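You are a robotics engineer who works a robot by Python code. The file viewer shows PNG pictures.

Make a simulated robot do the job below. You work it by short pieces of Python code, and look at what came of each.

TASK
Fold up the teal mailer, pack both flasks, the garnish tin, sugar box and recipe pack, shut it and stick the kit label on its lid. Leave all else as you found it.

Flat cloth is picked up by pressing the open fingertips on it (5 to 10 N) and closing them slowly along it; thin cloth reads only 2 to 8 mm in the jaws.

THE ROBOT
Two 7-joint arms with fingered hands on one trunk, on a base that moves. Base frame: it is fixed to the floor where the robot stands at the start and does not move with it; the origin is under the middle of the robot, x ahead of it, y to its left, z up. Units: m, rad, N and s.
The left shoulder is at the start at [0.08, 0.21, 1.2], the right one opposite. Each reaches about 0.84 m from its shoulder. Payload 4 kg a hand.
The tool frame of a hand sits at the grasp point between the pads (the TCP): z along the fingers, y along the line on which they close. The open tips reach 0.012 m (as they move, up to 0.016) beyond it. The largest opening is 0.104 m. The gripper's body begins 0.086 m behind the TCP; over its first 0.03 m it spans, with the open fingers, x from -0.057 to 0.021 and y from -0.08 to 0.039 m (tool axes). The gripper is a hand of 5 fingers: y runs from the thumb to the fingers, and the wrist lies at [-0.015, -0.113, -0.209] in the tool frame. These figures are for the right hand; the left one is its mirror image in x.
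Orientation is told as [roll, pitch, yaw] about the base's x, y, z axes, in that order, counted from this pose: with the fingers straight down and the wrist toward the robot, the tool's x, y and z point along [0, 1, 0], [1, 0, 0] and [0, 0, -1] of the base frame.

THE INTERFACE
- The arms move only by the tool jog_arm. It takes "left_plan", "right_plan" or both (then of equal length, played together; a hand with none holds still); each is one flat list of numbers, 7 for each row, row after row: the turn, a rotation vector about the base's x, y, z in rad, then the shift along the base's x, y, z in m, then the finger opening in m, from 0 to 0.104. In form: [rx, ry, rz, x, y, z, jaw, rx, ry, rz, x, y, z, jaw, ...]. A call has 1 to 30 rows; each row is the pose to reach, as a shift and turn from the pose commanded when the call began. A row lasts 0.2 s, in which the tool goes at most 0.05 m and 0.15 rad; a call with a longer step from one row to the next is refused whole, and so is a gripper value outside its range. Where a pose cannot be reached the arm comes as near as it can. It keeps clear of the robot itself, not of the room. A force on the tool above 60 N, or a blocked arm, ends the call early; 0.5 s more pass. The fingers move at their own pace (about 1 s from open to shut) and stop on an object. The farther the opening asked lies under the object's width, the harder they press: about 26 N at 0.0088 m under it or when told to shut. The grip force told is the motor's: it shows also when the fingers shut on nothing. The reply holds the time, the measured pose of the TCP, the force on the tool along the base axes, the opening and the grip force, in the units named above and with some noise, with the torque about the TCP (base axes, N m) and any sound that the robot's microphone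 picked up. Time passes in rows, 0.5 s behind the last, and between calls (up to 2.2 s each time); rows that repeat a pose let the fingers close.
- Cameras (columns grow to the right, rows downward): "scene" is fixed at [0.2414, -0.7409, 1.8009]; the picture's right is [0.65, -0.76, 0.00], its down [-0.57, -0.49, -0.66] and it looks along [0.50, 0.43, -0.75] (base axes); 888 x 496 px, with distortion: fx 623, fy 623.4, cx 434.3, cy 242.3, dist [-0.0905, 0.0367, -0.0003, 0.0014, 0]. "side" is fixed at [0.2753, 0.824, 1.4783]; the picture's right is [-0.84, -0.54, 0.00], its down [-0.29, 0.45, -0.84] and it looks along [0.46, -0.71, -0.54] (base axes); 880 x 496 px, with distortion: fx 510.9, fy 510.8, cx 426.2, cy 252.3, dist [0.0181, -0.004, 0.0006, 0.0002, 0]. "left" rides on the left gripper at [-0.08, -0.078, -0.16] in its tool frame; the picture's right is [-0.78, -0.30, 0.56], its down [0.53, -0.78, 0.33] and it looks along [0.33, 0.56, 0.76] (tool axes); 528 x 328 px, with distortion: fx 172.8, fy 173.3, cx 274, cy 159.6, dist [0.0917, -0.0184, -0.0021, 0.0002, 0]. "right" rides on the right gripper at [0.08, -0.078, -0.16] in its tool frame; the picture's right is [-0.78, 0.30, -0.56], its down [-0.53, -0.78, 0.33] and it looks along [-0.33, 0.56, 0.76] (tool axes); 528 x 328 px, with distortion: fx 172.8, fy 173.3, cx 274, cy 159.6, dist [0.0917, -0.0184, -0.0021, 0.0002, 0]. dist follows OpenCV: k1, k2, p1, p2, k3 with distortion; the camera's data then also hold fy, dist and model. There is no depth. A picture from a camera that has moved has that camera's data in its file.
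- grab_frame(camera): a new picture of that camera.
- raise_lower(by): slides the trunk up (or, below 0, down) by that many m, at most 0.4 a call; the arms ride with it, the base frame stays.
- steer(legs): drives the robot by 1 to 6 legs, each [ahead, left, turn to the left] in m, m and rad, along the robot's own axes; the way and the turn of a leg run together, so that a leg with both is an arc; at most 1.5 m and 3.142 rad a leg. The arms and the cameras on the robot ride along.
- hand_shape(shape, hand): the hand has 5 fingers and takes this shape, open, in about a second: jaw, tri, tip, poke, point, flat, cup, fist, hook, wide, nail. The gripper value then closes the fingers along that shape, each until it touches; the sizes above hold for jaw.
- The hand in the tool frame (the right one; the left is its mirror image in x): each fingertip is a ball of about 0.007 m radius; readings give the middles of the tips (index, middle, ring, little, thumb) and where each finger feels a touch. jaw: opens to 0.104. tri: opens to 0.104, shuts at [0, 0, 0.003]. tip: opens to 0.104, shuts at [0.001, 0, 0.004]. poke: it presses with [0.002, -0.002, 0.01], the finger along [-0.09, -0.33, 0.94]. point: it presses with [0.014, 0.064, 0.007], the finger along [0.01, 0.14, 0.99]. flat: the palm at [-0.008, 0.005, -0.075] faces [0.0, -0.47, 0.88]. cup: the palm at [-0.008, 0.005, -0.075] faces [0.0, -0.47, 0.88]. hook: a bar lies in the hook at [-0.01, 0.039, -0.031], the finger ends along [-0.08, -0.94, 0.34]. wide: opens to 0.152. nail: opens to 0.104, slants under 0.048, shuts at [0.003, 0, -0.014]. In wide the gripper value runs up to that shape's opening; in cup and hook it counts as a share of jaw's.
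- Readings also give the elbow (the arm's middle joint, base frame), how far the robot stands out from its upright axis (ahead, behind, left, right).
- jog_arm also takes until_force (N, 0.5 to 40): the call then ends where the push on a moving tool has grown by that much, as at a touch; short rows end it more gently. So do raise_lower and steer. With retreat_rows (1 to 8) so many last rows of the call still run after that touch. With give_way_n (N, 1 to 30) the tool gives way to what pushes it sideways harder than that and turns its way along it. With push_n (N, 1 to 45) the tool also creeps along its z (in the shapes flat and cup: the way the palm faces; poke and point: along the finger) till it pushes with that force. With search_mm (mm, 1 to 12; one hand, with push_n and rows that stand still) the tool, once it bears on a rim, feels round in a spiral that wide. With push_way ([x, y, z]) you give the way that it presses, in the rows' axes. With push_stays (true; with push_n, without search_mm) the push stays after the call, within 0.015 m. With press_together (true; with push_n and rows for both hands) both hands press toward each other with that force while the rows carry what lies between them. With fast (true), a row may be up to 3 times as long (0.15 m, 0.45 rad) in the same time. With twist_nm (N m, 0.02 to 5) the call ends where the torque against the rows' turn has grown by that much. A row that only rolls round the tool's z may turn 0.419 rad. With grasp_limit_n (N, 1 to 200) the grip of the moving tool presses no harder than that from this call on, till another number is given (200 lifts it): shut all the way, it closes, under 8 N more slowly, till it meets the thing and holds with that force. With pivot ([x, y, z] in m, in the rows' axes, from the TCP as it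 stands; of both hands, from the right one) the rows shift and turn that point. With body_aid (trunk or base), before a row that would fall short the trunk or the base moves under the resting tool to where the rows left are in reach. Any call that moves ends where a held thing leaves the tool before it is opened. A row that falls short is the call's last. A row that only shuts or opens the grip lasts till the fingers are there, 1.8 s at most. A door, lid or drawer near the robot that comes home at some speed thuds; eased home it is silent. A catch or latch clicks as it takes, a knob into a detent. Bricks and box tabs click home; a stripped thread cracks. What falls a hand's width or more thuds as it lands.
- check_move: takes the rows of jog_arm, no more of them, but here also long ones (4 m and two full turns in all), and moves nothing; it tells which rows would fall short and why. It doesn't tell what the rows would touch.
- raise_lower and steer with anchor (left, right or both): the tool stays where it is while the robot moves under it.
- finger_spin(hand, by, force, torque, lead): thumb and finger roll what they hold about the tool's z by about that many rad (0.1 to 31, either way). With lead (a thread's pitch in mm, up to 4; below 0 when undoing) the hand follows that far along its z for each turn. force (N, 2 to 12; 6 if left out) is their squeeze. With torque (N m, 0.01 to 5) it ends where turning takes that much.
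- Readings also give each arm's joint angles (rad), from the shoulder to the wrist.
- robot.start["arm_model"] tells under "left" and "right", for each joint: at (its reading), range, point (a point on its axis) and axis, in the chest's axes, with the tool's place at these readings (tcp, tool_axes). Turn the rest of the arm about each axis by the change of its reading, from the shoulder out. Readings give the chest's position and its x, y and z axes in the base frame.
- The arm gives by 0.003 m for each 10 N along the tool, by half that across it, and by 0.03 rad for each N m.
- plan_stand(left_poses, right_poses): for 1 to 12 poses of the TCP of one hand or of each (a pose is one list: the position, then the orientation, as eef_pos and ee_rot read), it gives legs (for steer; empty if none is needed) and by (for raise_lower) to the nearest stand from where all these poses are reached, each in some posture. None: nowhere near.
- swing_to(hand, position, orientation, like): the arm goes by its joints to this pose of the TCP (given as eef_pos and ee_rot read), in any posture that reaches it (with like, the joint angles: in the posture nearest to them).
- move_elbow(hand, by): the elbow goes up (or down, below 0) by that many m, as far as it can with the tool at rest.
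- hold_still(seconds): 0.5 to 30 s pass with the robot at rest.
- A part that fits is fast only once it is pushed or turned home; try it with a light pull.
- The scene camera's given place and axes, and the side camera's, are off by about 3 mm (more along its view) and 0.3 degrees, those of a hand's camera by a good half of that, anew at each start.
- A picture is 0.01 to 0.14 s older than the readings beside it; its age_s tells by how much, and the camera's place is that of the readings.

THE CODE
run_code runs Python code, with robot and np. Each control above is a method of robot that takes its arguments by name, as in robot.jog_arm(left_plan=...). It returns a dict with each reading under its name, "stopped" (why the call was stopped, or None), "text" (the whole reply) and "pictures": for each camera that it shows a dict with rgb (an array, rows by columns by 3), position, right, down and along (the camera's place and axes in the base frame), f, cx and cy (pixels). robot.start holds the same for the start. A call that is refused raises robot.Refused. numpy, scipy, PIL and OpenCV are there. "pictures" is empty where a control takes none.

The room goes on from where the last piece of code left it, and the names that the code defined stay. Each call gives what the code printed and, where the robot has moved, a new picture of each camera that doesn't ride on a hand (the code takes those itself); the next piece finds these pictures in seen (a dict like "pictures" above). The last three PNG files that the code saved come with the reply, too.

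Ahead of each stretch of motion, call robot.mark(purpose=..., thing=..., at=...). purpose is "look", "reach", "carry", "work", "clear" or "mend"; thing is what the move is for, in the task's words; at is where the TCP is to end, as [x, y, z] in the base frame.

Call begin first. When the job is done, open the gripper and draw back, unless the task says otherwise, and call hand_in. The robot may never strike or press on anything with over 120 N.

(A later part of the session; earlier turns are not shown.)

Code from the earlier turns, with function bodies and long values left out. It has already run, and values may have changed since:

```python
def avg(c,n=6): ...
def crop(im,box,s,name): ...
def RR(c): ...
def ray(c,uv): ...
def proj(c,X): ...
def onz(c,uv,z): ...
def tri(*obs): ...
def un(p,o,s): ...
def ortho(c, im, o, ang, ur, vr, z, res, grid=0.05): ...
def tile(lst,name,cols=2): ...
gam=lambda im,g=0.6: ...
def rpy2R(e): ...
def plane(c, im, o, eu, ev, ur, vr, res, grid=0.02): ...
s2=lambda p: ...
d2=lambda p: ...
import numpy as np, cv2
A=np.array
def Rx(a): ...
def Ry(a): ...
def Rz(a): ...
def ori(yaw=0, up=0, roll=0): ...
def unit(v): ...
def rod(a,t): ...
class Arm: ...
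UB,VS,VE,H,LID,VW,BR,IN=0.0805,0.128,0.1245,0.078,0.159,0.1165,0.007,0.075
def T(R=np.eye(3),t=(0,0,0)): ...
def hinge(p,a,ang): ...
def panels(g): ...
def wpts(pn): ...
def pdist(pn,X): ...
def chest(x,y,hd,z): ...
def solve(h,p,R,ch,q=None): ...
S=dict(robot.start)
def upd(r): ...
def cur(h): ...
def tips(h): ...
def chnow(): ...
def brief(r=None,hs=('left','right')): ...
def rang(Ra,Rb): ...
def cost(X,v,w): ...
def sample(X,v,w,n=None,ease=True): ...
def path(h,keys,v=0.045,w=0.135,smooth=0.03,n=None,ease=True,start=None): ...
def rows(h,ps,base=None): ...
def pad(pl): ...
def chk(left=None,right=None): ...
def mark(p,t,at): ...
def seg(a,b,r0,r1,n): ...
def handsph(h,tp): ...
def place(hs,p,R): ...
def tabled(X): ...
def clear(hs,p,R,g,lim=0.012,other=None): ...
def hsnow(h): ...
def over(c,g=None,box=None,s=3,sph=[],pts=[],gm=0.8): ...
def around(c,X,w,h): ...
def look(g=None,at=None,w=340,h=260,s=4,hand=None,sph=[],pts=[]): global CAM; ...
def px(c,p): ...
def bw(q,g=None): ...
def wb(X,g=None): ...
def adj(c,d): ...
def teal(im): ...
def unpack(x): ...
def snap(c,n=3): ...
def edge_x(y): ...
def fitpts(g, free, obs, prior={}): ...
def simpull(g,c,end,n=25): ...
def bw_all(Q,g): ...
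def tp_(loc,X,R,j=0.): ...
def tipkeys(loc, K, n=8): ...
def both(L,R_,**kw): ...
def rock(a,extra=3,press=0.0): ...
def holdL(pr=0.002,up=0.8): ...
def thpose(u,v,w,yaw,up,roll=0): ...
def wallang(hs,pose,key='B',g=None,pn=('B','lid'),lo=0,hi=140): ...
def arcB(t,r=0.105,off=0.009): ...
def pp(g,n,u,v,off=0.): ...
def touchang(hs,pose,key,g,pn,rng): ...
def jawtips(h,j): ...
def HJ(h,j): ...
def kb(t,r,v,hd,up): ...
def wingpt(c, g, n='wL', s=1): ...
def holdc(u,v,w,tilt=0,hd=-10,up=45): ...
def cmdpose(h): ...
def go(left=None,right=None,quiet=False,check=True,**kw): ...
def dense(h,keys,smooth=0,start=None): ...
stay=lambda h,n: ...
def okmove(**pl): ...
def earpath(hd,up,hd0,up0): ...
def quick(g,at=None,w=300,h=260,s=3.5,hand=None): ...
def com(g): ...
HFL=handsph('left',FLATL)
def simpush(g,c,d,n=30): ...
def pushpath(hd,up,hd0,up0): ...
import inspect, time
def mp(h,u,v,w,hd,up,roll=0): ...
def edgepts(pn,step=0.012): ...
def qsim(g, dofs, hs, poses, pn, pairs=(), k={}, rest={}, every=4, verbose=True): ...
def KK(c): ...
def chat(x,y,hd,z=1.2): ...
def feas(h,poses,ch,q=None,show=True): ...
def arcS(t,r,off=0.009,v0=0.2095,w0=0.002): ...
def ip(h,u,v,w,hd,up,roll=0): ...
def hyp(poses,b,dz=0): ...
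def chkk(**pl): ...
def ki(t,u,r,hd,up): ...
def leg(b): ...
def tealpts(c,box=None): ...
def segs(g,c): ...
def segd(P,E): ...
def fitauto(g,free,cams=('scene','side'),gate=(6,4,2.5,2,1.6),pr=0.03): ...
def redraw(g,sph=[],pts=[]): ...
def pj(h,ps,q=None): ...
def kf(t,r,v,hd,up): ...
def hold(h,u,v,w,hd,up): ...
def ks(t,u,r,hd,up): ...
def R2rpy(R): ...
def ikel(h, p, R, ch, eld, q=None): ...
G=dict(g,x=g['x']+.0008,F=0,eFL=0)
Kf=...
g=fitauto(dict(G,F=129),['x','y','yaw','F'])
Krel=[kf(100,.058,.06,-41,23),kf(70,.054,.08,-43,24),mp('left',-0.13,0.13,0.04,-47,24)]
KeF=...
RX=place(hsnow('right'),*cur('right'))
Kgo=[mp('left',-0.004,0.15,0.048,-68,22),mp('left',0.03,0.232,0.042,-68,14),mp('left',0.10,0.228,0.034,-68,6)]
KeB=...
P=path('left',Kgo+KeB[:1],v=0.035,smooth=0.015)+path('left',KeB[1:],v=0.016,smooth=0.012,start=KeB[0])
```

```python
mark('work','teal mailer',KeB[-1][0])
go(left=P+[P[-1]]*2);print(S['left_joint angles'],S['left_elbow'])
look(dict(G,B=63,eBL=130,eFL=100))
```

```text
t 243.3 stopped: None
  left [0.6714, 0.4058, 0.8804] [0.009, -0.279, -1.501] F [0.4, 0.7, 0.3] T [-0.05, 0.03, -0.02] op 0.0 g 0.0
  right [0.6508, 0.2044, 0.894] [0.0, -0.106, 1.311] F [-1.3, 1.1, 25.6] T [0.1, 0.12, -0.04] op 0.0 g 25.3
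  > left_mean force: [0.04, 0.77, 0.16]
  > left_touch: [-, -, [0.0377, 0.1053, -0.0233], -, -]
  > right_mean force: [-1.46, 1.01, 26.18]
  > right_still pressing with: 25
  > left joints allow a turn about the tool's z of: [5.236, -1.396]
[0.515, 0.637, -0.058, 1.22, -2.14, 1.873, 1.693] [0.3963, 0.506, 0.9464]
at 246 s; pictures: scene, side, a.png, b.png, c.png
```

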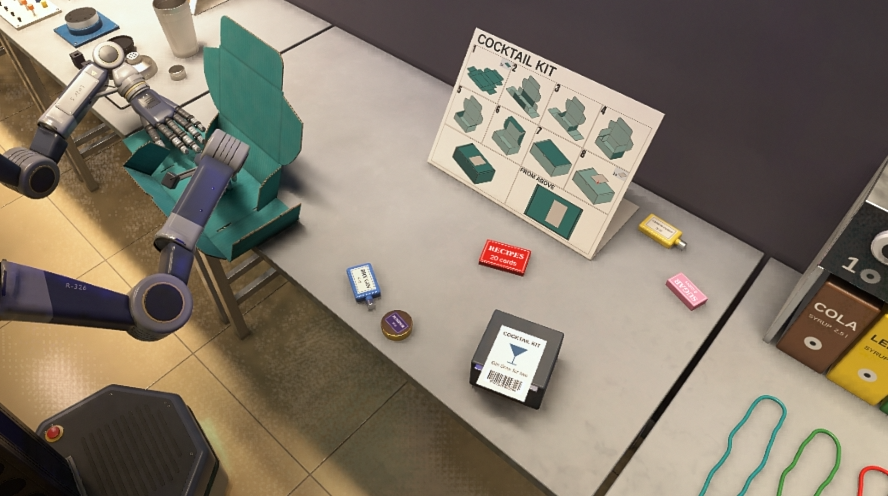

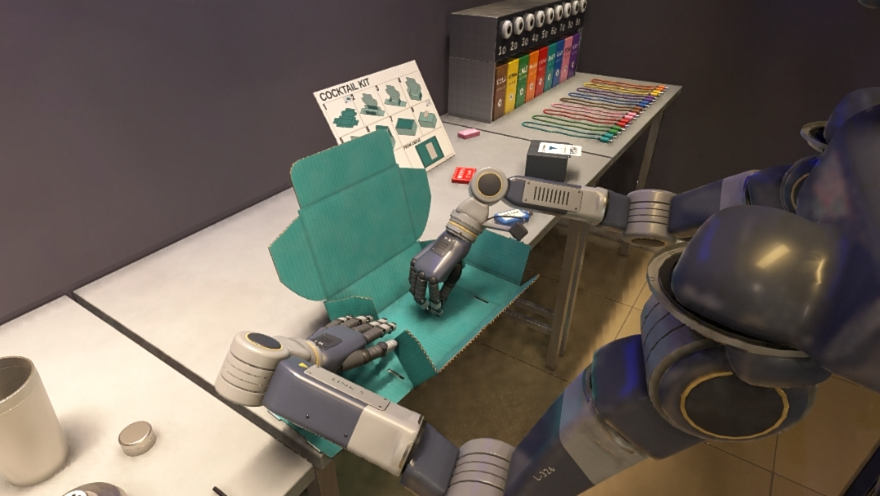

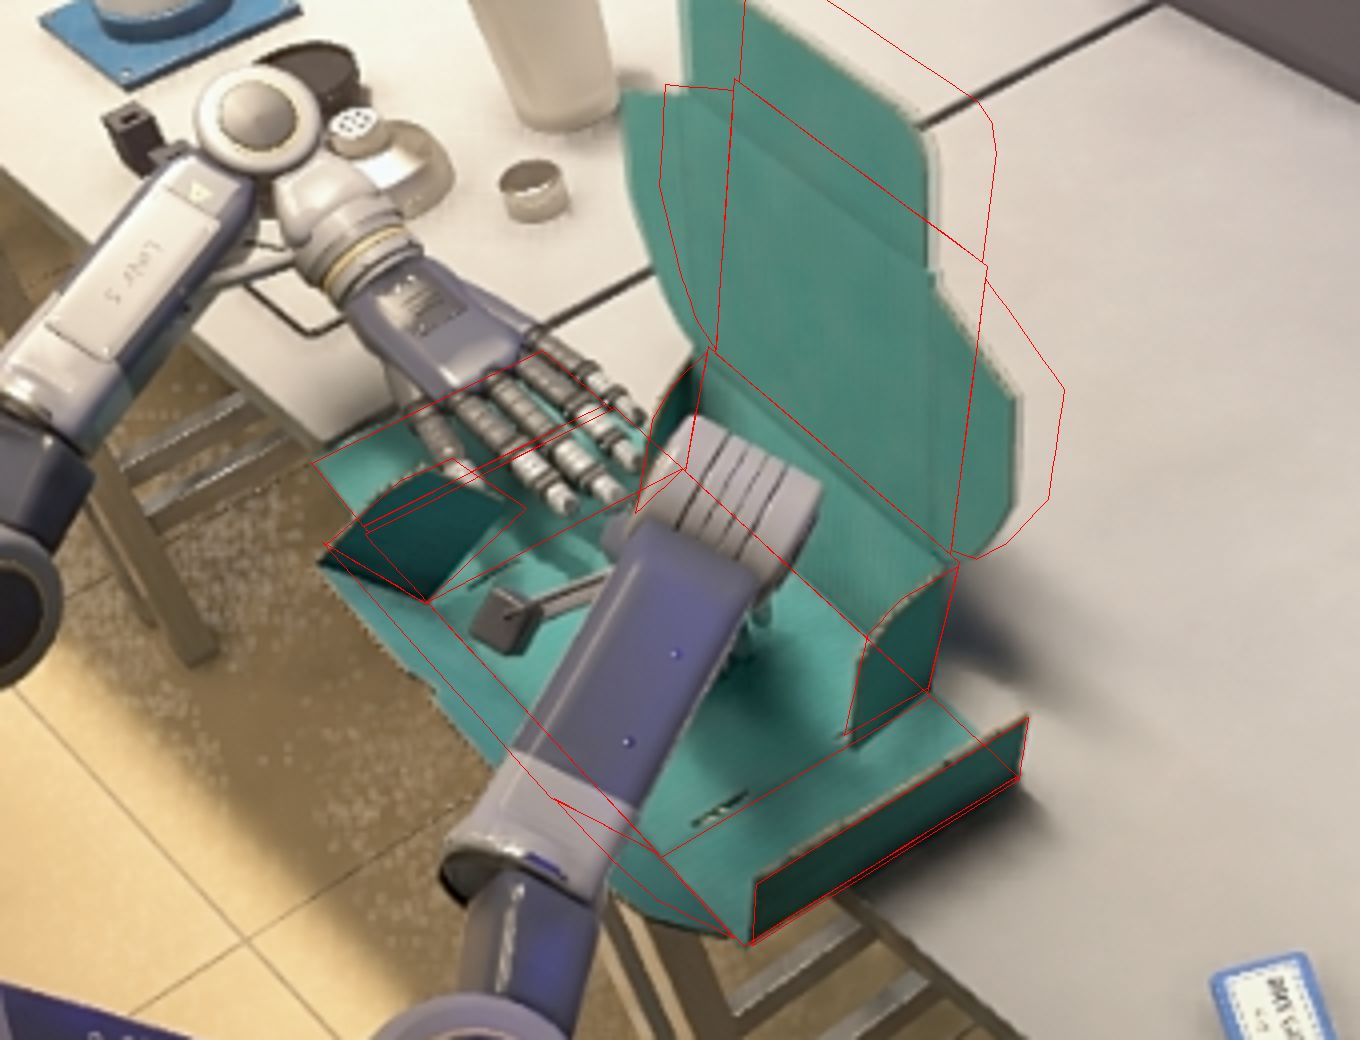

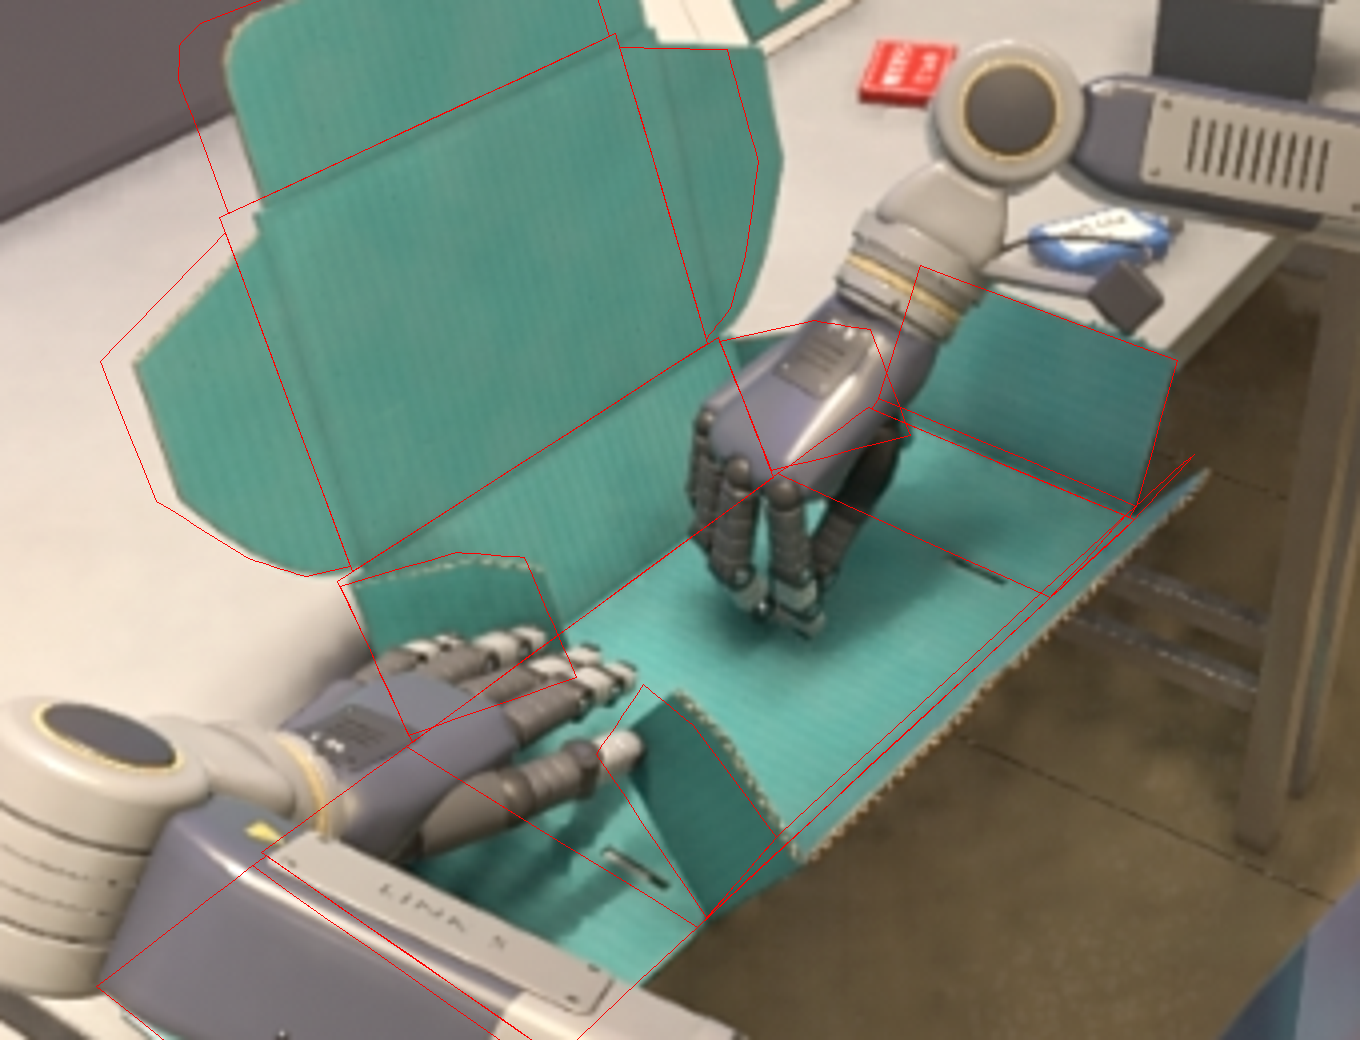

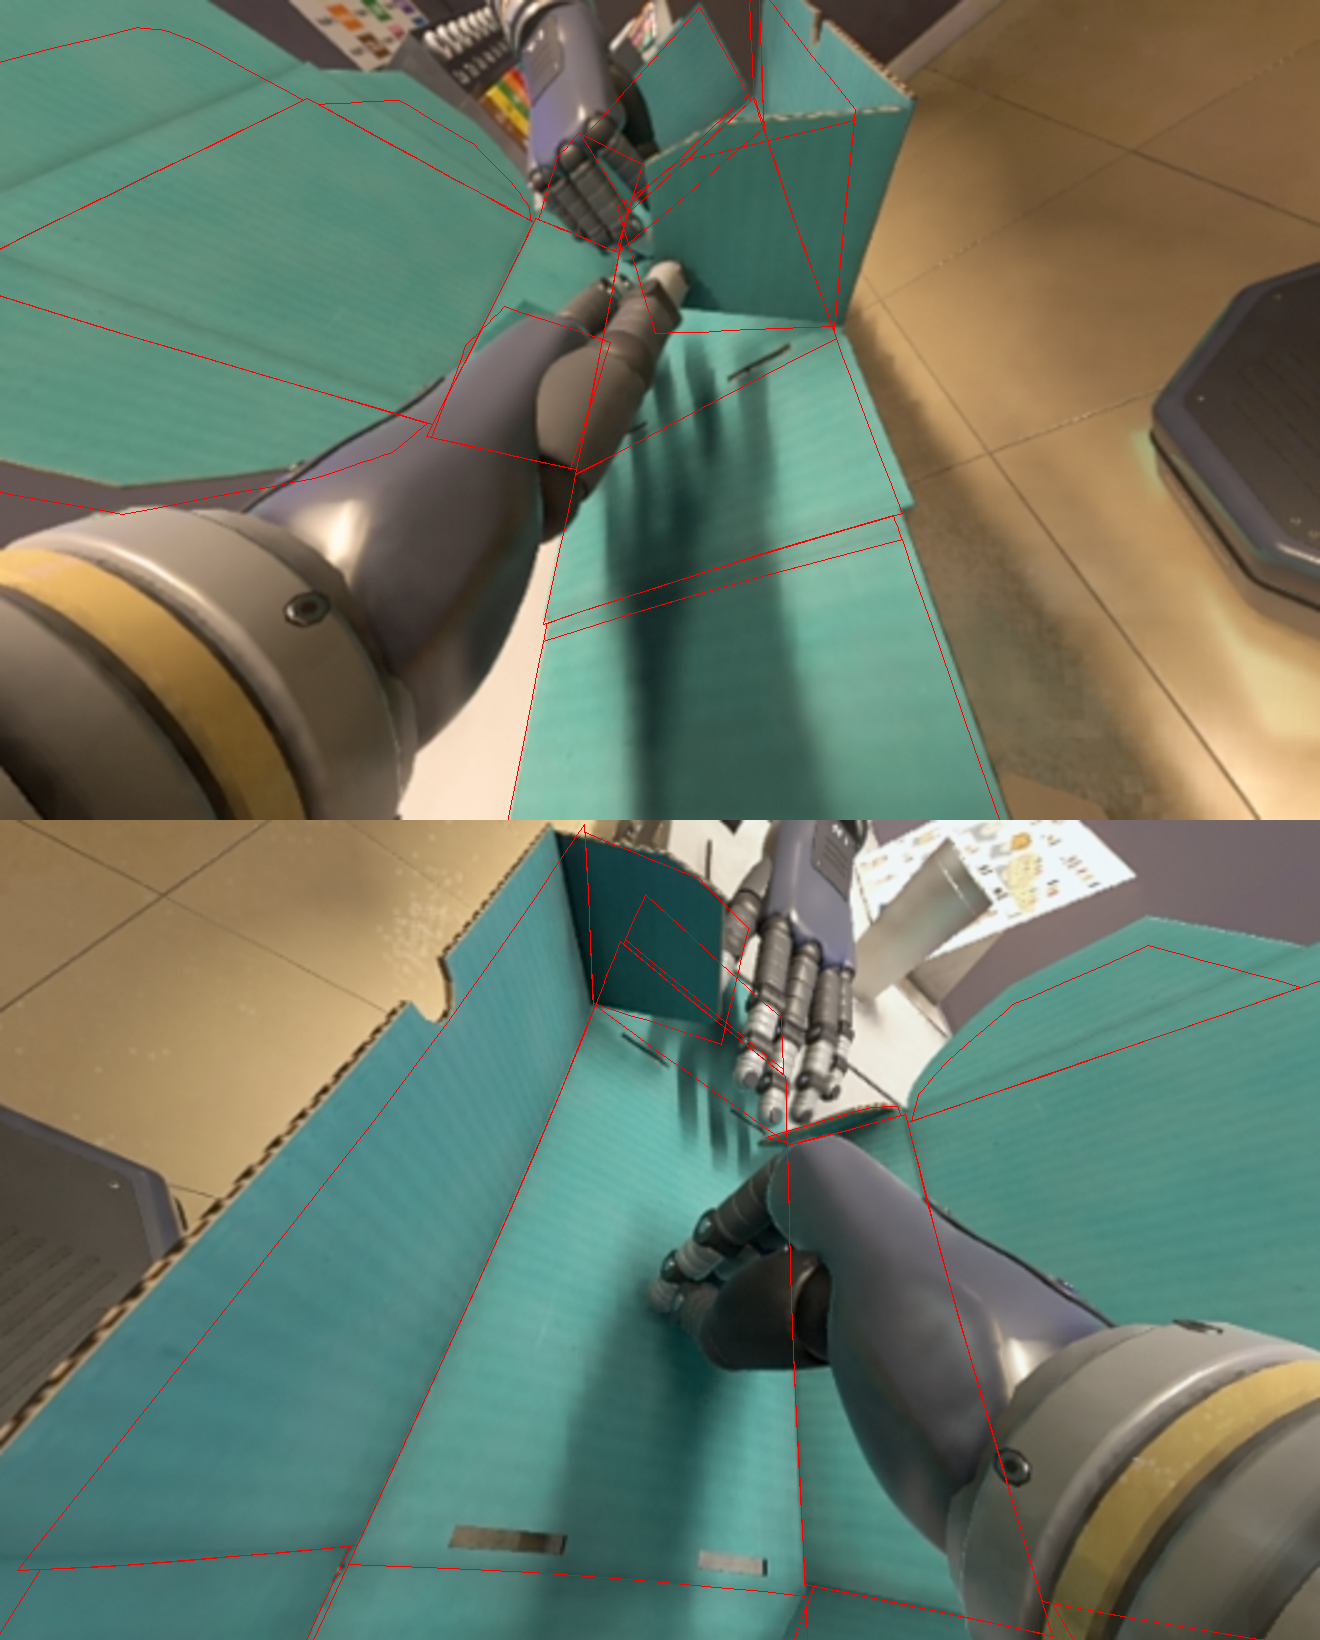

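```python
g=fitauto(dict(G,F=52,B=69,eBL=128,eFL=100),['x','y','yaw','F','B','lid']);G.update(x=g['x']+.0008,y=g['y'],yaw=g['yaw'],F=g['F'],B=67,eBL=66,eFL=66);Y=G['yaw']
def tedge(v): 
    us=np.linspace(-.1,0,201);P=A([bw([u,v,0]) for u in us]);return us[np.argmin(abs(P[:,0]-edge_x(P[:,1])))]
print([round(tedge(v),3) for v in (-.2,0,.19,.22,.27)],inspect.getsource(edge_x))
def ks(t,u,r,hd,up,roll=0): v,w=arcS(t,r,v0=VS,w0=0);return ip('left',u,v,w,hd,up,roll)
KsL=[ip('left',-0.125,0.2,-0.016,2,27),ip('left',-0.0725,0.190,-0.016,10,27),ks(10,-0.072,.062,10,27),ks(30,-0.062,.063,-5,27),ks(55,-0.047,.064,-28,27),ks(80,-0.035,.064,-48,26),ks(100,-0.032,.064,-56,24)]
g2=qsim(G,['sL','iL','eBL','eFL','F','B'],HFL,path('left',KsL[1:],v=0.003,ease=False,smooth=0.01,start=KsL[0]),['sL','iL','F','eFL'],pairs=[('eFL','sL'),('eBL','sL'),('eFL','iL'),('eBL','iL')],every=6,k={'eBL':.02,'eFL':.02,'iL':.4})
for k in KsL:print(clear(HFL,k[0],k[1],None,0.012))
print(clear(hsnow('right'),*cur('right'),g2,0.03))
Kout=[mp('left',0.018,0.15,0.05,-78,17),mp('left',-0.02,0.215,0.05,-62,21),mp('left',-0.115,0.235,0.035,-25,26),ip('left',-0.13,0.205,0.005,-5,27)]
for k in path('left',Kout+KsL[:2],v=0.015,smooth=0.012):
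    c=clear(HFL,k[0],k[1],G,0.008)
    if c:print(c)
print(okmove(left=path('left',Kout+KsL,smooth=0.012)))
```

```text
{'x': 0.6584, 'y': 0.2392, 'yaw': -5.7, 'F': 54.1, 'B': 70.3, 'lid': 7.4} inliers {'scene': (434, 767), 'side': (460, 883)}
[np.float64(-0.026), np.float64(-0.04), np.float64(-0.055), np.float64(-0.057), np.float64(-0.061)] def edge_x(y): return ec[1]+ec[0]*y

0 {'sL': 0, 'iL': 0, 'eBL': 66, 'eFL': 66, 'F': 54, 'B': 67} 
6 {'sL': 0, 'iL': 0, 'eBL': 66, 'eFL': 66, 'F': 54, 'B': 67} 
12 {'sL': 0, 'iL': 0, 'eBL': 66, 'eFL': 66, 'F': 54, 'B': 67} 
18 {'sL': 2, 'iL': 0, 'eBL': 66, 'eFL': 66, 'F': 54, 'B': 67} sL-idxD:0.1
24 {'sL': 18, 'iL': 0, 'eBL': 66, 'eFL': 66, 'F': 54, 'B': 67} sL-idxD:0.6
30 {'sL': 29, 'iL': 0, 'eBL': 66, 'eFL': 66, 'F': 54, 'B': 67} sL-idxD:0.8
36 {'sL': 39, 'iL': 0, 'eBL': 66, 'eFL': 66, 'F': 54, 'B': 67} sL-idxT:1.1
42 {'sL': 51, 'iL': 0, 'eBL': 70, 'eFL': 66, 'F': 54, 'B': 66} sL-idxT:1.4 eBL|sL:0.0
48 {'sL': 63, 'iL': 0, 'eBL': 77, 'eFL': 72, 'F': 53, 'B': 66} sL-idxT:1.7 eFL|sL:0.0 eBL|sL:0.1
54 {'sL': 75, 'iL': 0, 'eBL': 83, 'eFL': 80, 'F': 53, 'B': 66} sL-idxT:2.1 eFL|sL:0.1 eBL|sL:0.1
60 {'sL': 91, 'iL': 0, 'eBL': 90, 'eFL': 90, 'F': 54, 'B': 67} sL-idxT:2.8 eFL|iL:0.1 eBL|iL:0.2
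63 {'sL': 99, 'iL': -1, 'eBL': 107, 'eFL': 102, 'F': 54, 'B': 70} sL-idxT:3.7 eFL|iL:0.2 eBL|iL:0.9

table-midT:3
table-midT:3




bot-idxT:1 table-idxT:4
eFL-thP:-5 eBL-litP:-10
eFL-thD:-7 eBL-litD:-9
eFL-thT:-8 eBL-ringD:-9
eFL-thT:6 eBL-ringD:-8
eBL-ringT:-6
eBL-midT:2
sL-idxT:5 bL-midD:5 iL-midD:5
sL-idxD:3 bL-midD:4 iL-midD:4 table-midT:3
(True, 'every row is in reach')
at 248 s; pictures: scene, side
```

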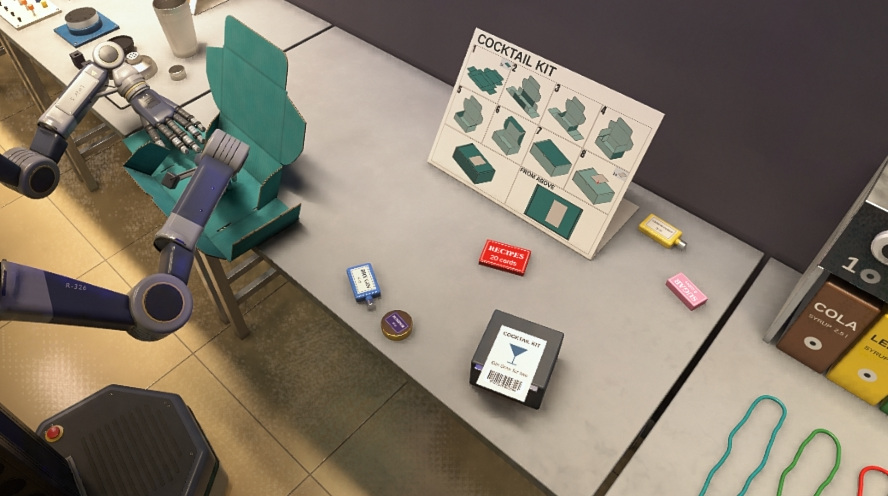

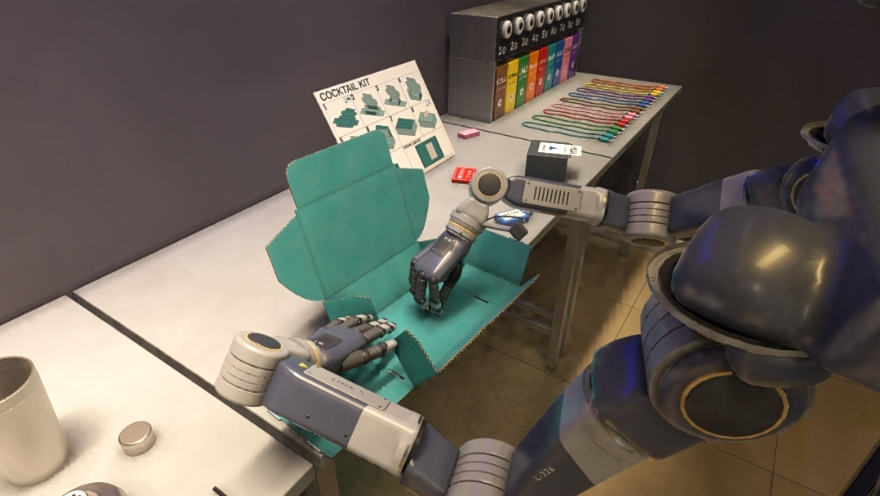

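```python
KsL=[ip('left',-0.12,0.195,-0.016,10,27),ip('left',-0.073,0.188,-0.0155,17,27),ks(10,-0.073,.061,17,27),ks(30,-0.062,.063,0,27),ks(55,-0.047,.064,-26,27),ks(80,-0.035,.064,-48,26),ks(99,-0.032,.064,-56,24)]
Kout[-1]=ip('left',-0.13,0.205,0.005,0,27)
print(clear(HFL,KsL[1][0],KsL[1][1],G,0.012))
P1=path('left',Kout+KsL[:1],v=0.04,smooth=0.015)+path('left',KsL[1:2],v=0.02,start=KsL[0]);P2=path('left',KsL[2:],v=0.014,smooth=0.01,start=KsL[1])
print(okmove(left=P1+P2))
mark('reach','teal mailer',KsL[1][0])
go(left=P1);print(wb(tips('left')).round(3),S['left_joint angles'],S['left_elbow'])
look(G)
```

```text
sL-idxD:3 bL-midD:4 iL-midD:5 table-midT:7
(True, 'every row is in reach')
t 254.8 stopped: None
  left [0.5293, 0.4322, 0.8022] [-0.009, -0.465, 0.194] F [0.2, -0.4, 0.3] T [-0.01, -0.01, 0.0] op 0.0 g 0.0
  right [0.6514, 0.2044, 0.894] [0.0, -0.111, 1.311] F [1.1, 3.7, 24.6] T [0.08, 0.06, -0.01] op 0.0 g 25.6
  > right_still pressing with: 25
  > left joints allow a turn about the tool's z of: [2.618, -0.349]
[[-0.074  0.191 -0.013]
 [-0.07   0.214 -0.019]
 [-0.085  0.233 -0.014]
 [-0.114  0.247 -0.012]
 [-0.109  0.15  -0.011]] [1.454, -1.026, -0.436, 2.037, -2.098, 0.545, 1.403] [0.1496, 0.2086, 1.0575]
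at 255 s; pictures: scene, side, a.png, b.png, c.png
```

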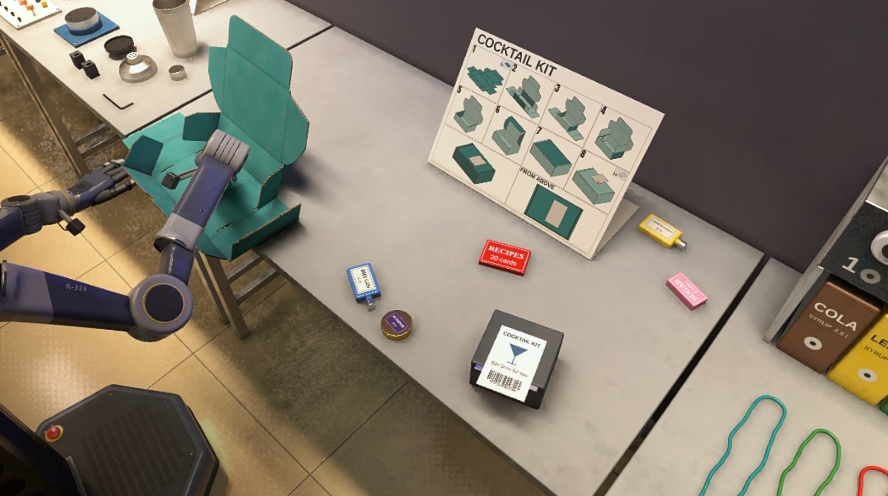

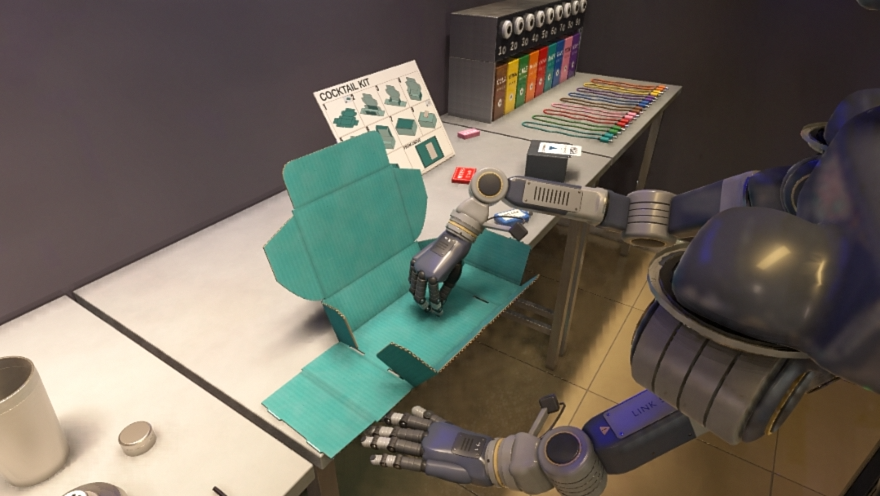

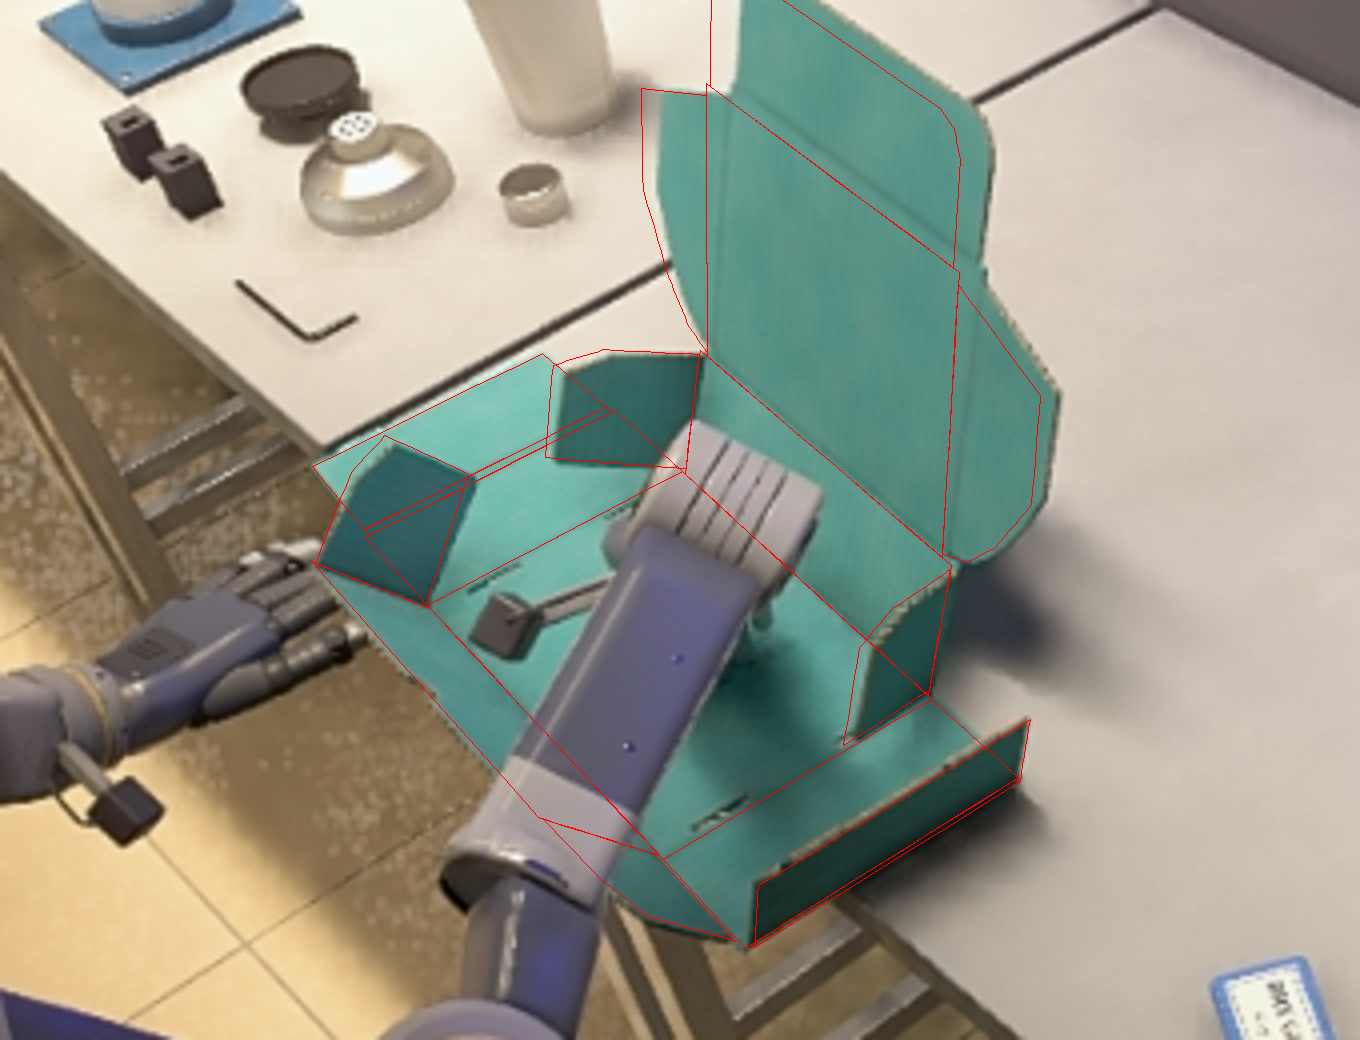

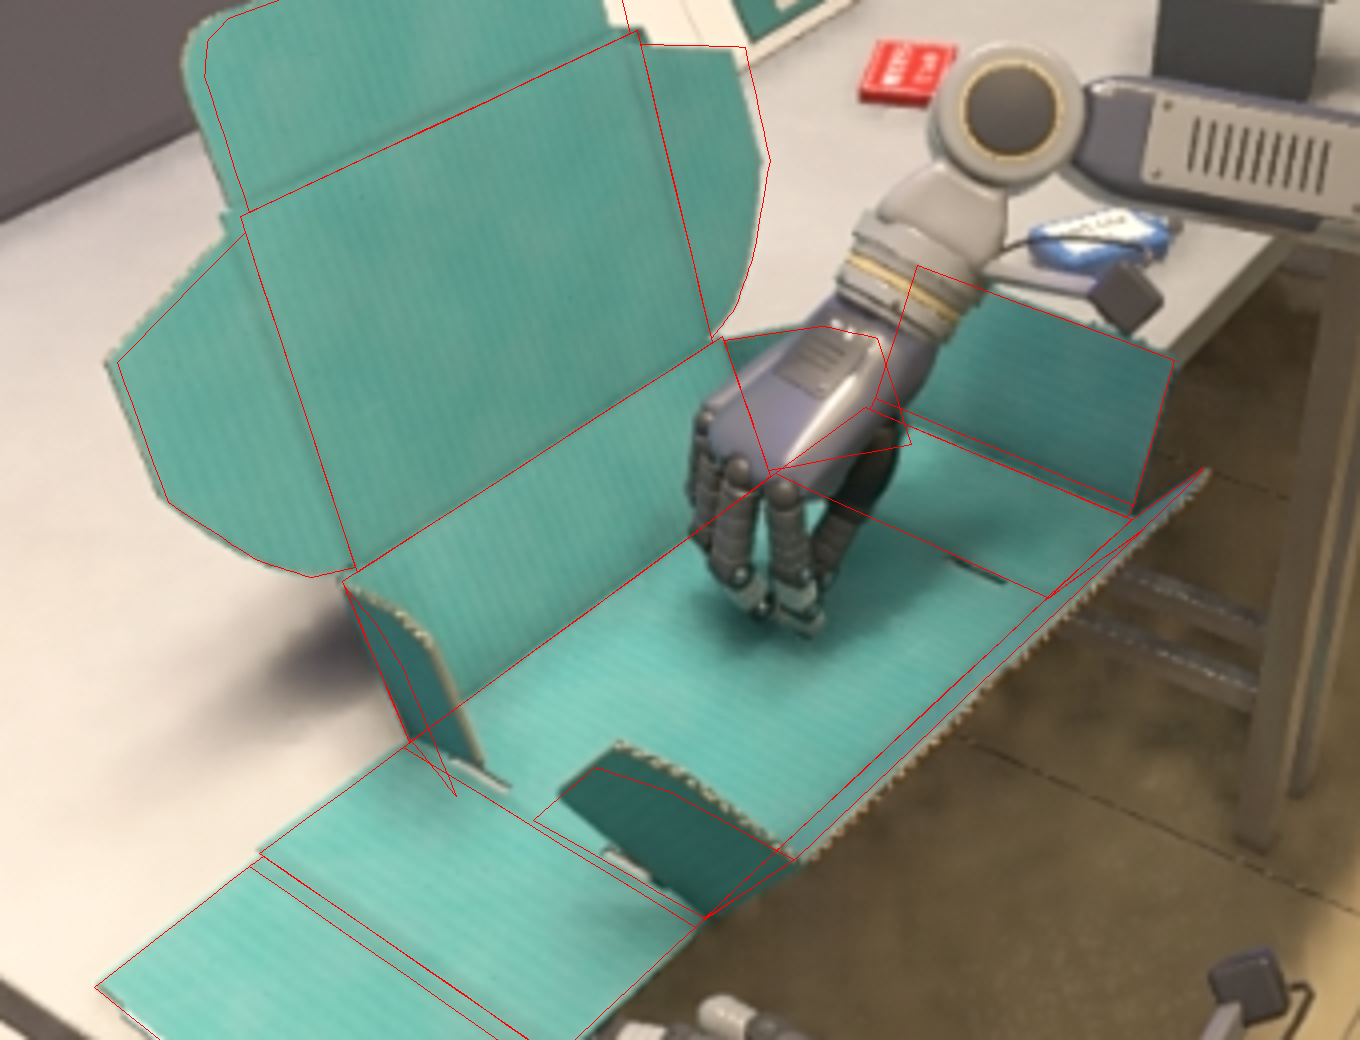

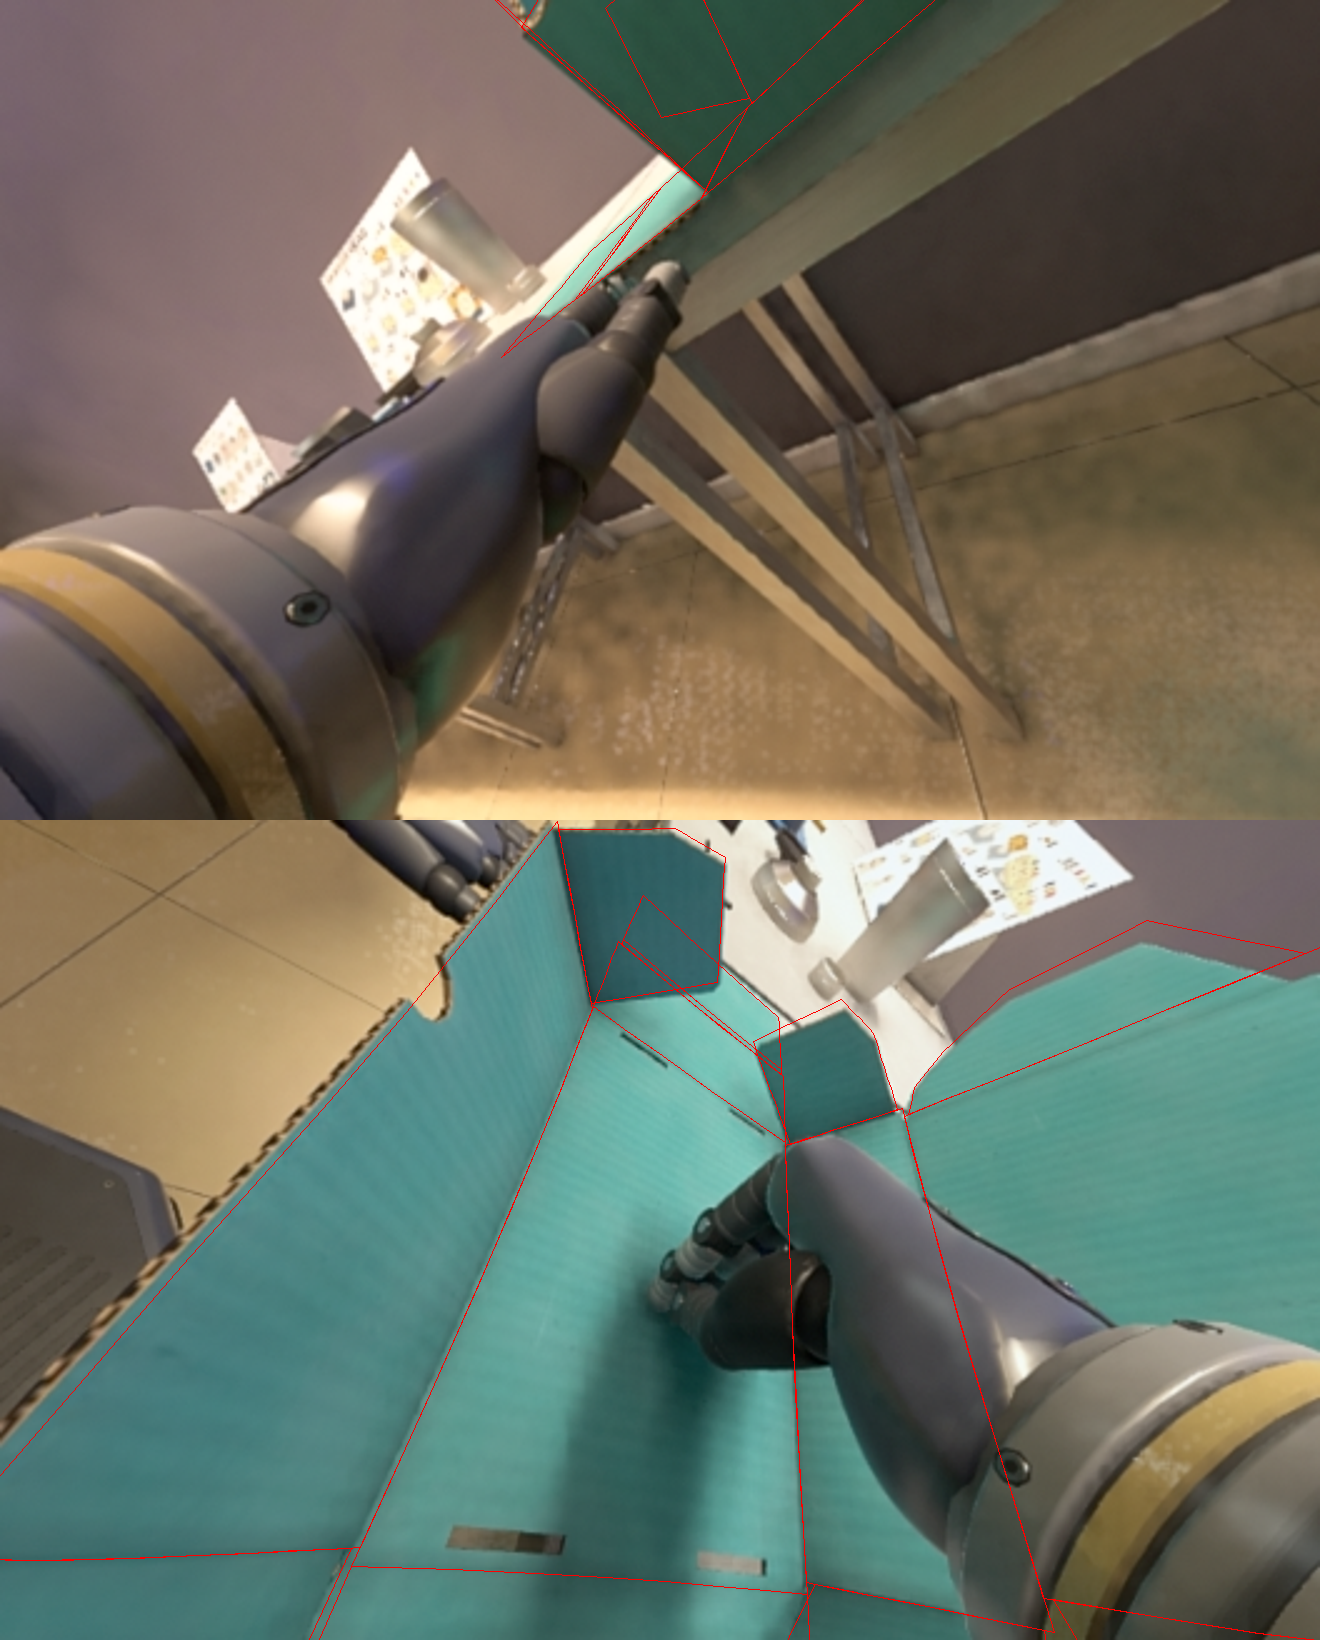

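```python
G.update(B=63,F=53,eBL=76,eFL=76)
KsL[2]=ks(10,-0.071,.061,17,27);KsL[3]=ks(28,-0.058,.063,2,27)
P2=path('left',KsL[2:],v=0.014,smooth=0.01);print(okmove(left=P2))
mark('work','teal mailer',KsL[-1][0])
go(left=P2+[P2[-1]]*3);print(wb(tips('left')).round(3),S['left_joint angles'],S['left_elbow'])
look(dict(G,sL=99,eBL=108,eFL=102))
```

```text
(True, 'every row is in reach')
t 258.4 stopped: None
  left [0.6146, 0.4443, 0.8849] [0.003, -0.424, -1.077] F [0.5, 2.8, 0.3] T [-0.15, 0.05, 0.12] op 0.096 g 0.0
  right [0.6523, 0.2043, 0.8925] [0.0, -0.108, 1.312] F [0.2, 0.6, 26.1] T [0.09, 0.13, -0.03] op 0.0 g 25.8
  > left_mean force: [0.25, 2.64, -0.4]
  > left_touch: [[-0.0165, 0.1039, -0.024], -, -, -, -]
  > right_mean force: [0.2, 0.82, 25.58]
  > right_still pressing with: 25
  > left joints allow a turn about the tool's z of: [6.283, -1.047]
[[-0.031  0.128  0.066]
 [-0.007  0.133  0.061]
 [ 0.007  0.153  0.066]
 [ 0.011  0.185  0.069]
 [-0.08   0.151  0.07 ]] [1.271, 0.328, -0.689, 1.66, -1.88, 1.583, 1.946] [0.272, 0.5301, 0.9103]
at 258 s; pictures: scene, side, a.png, b.png, c.png
```

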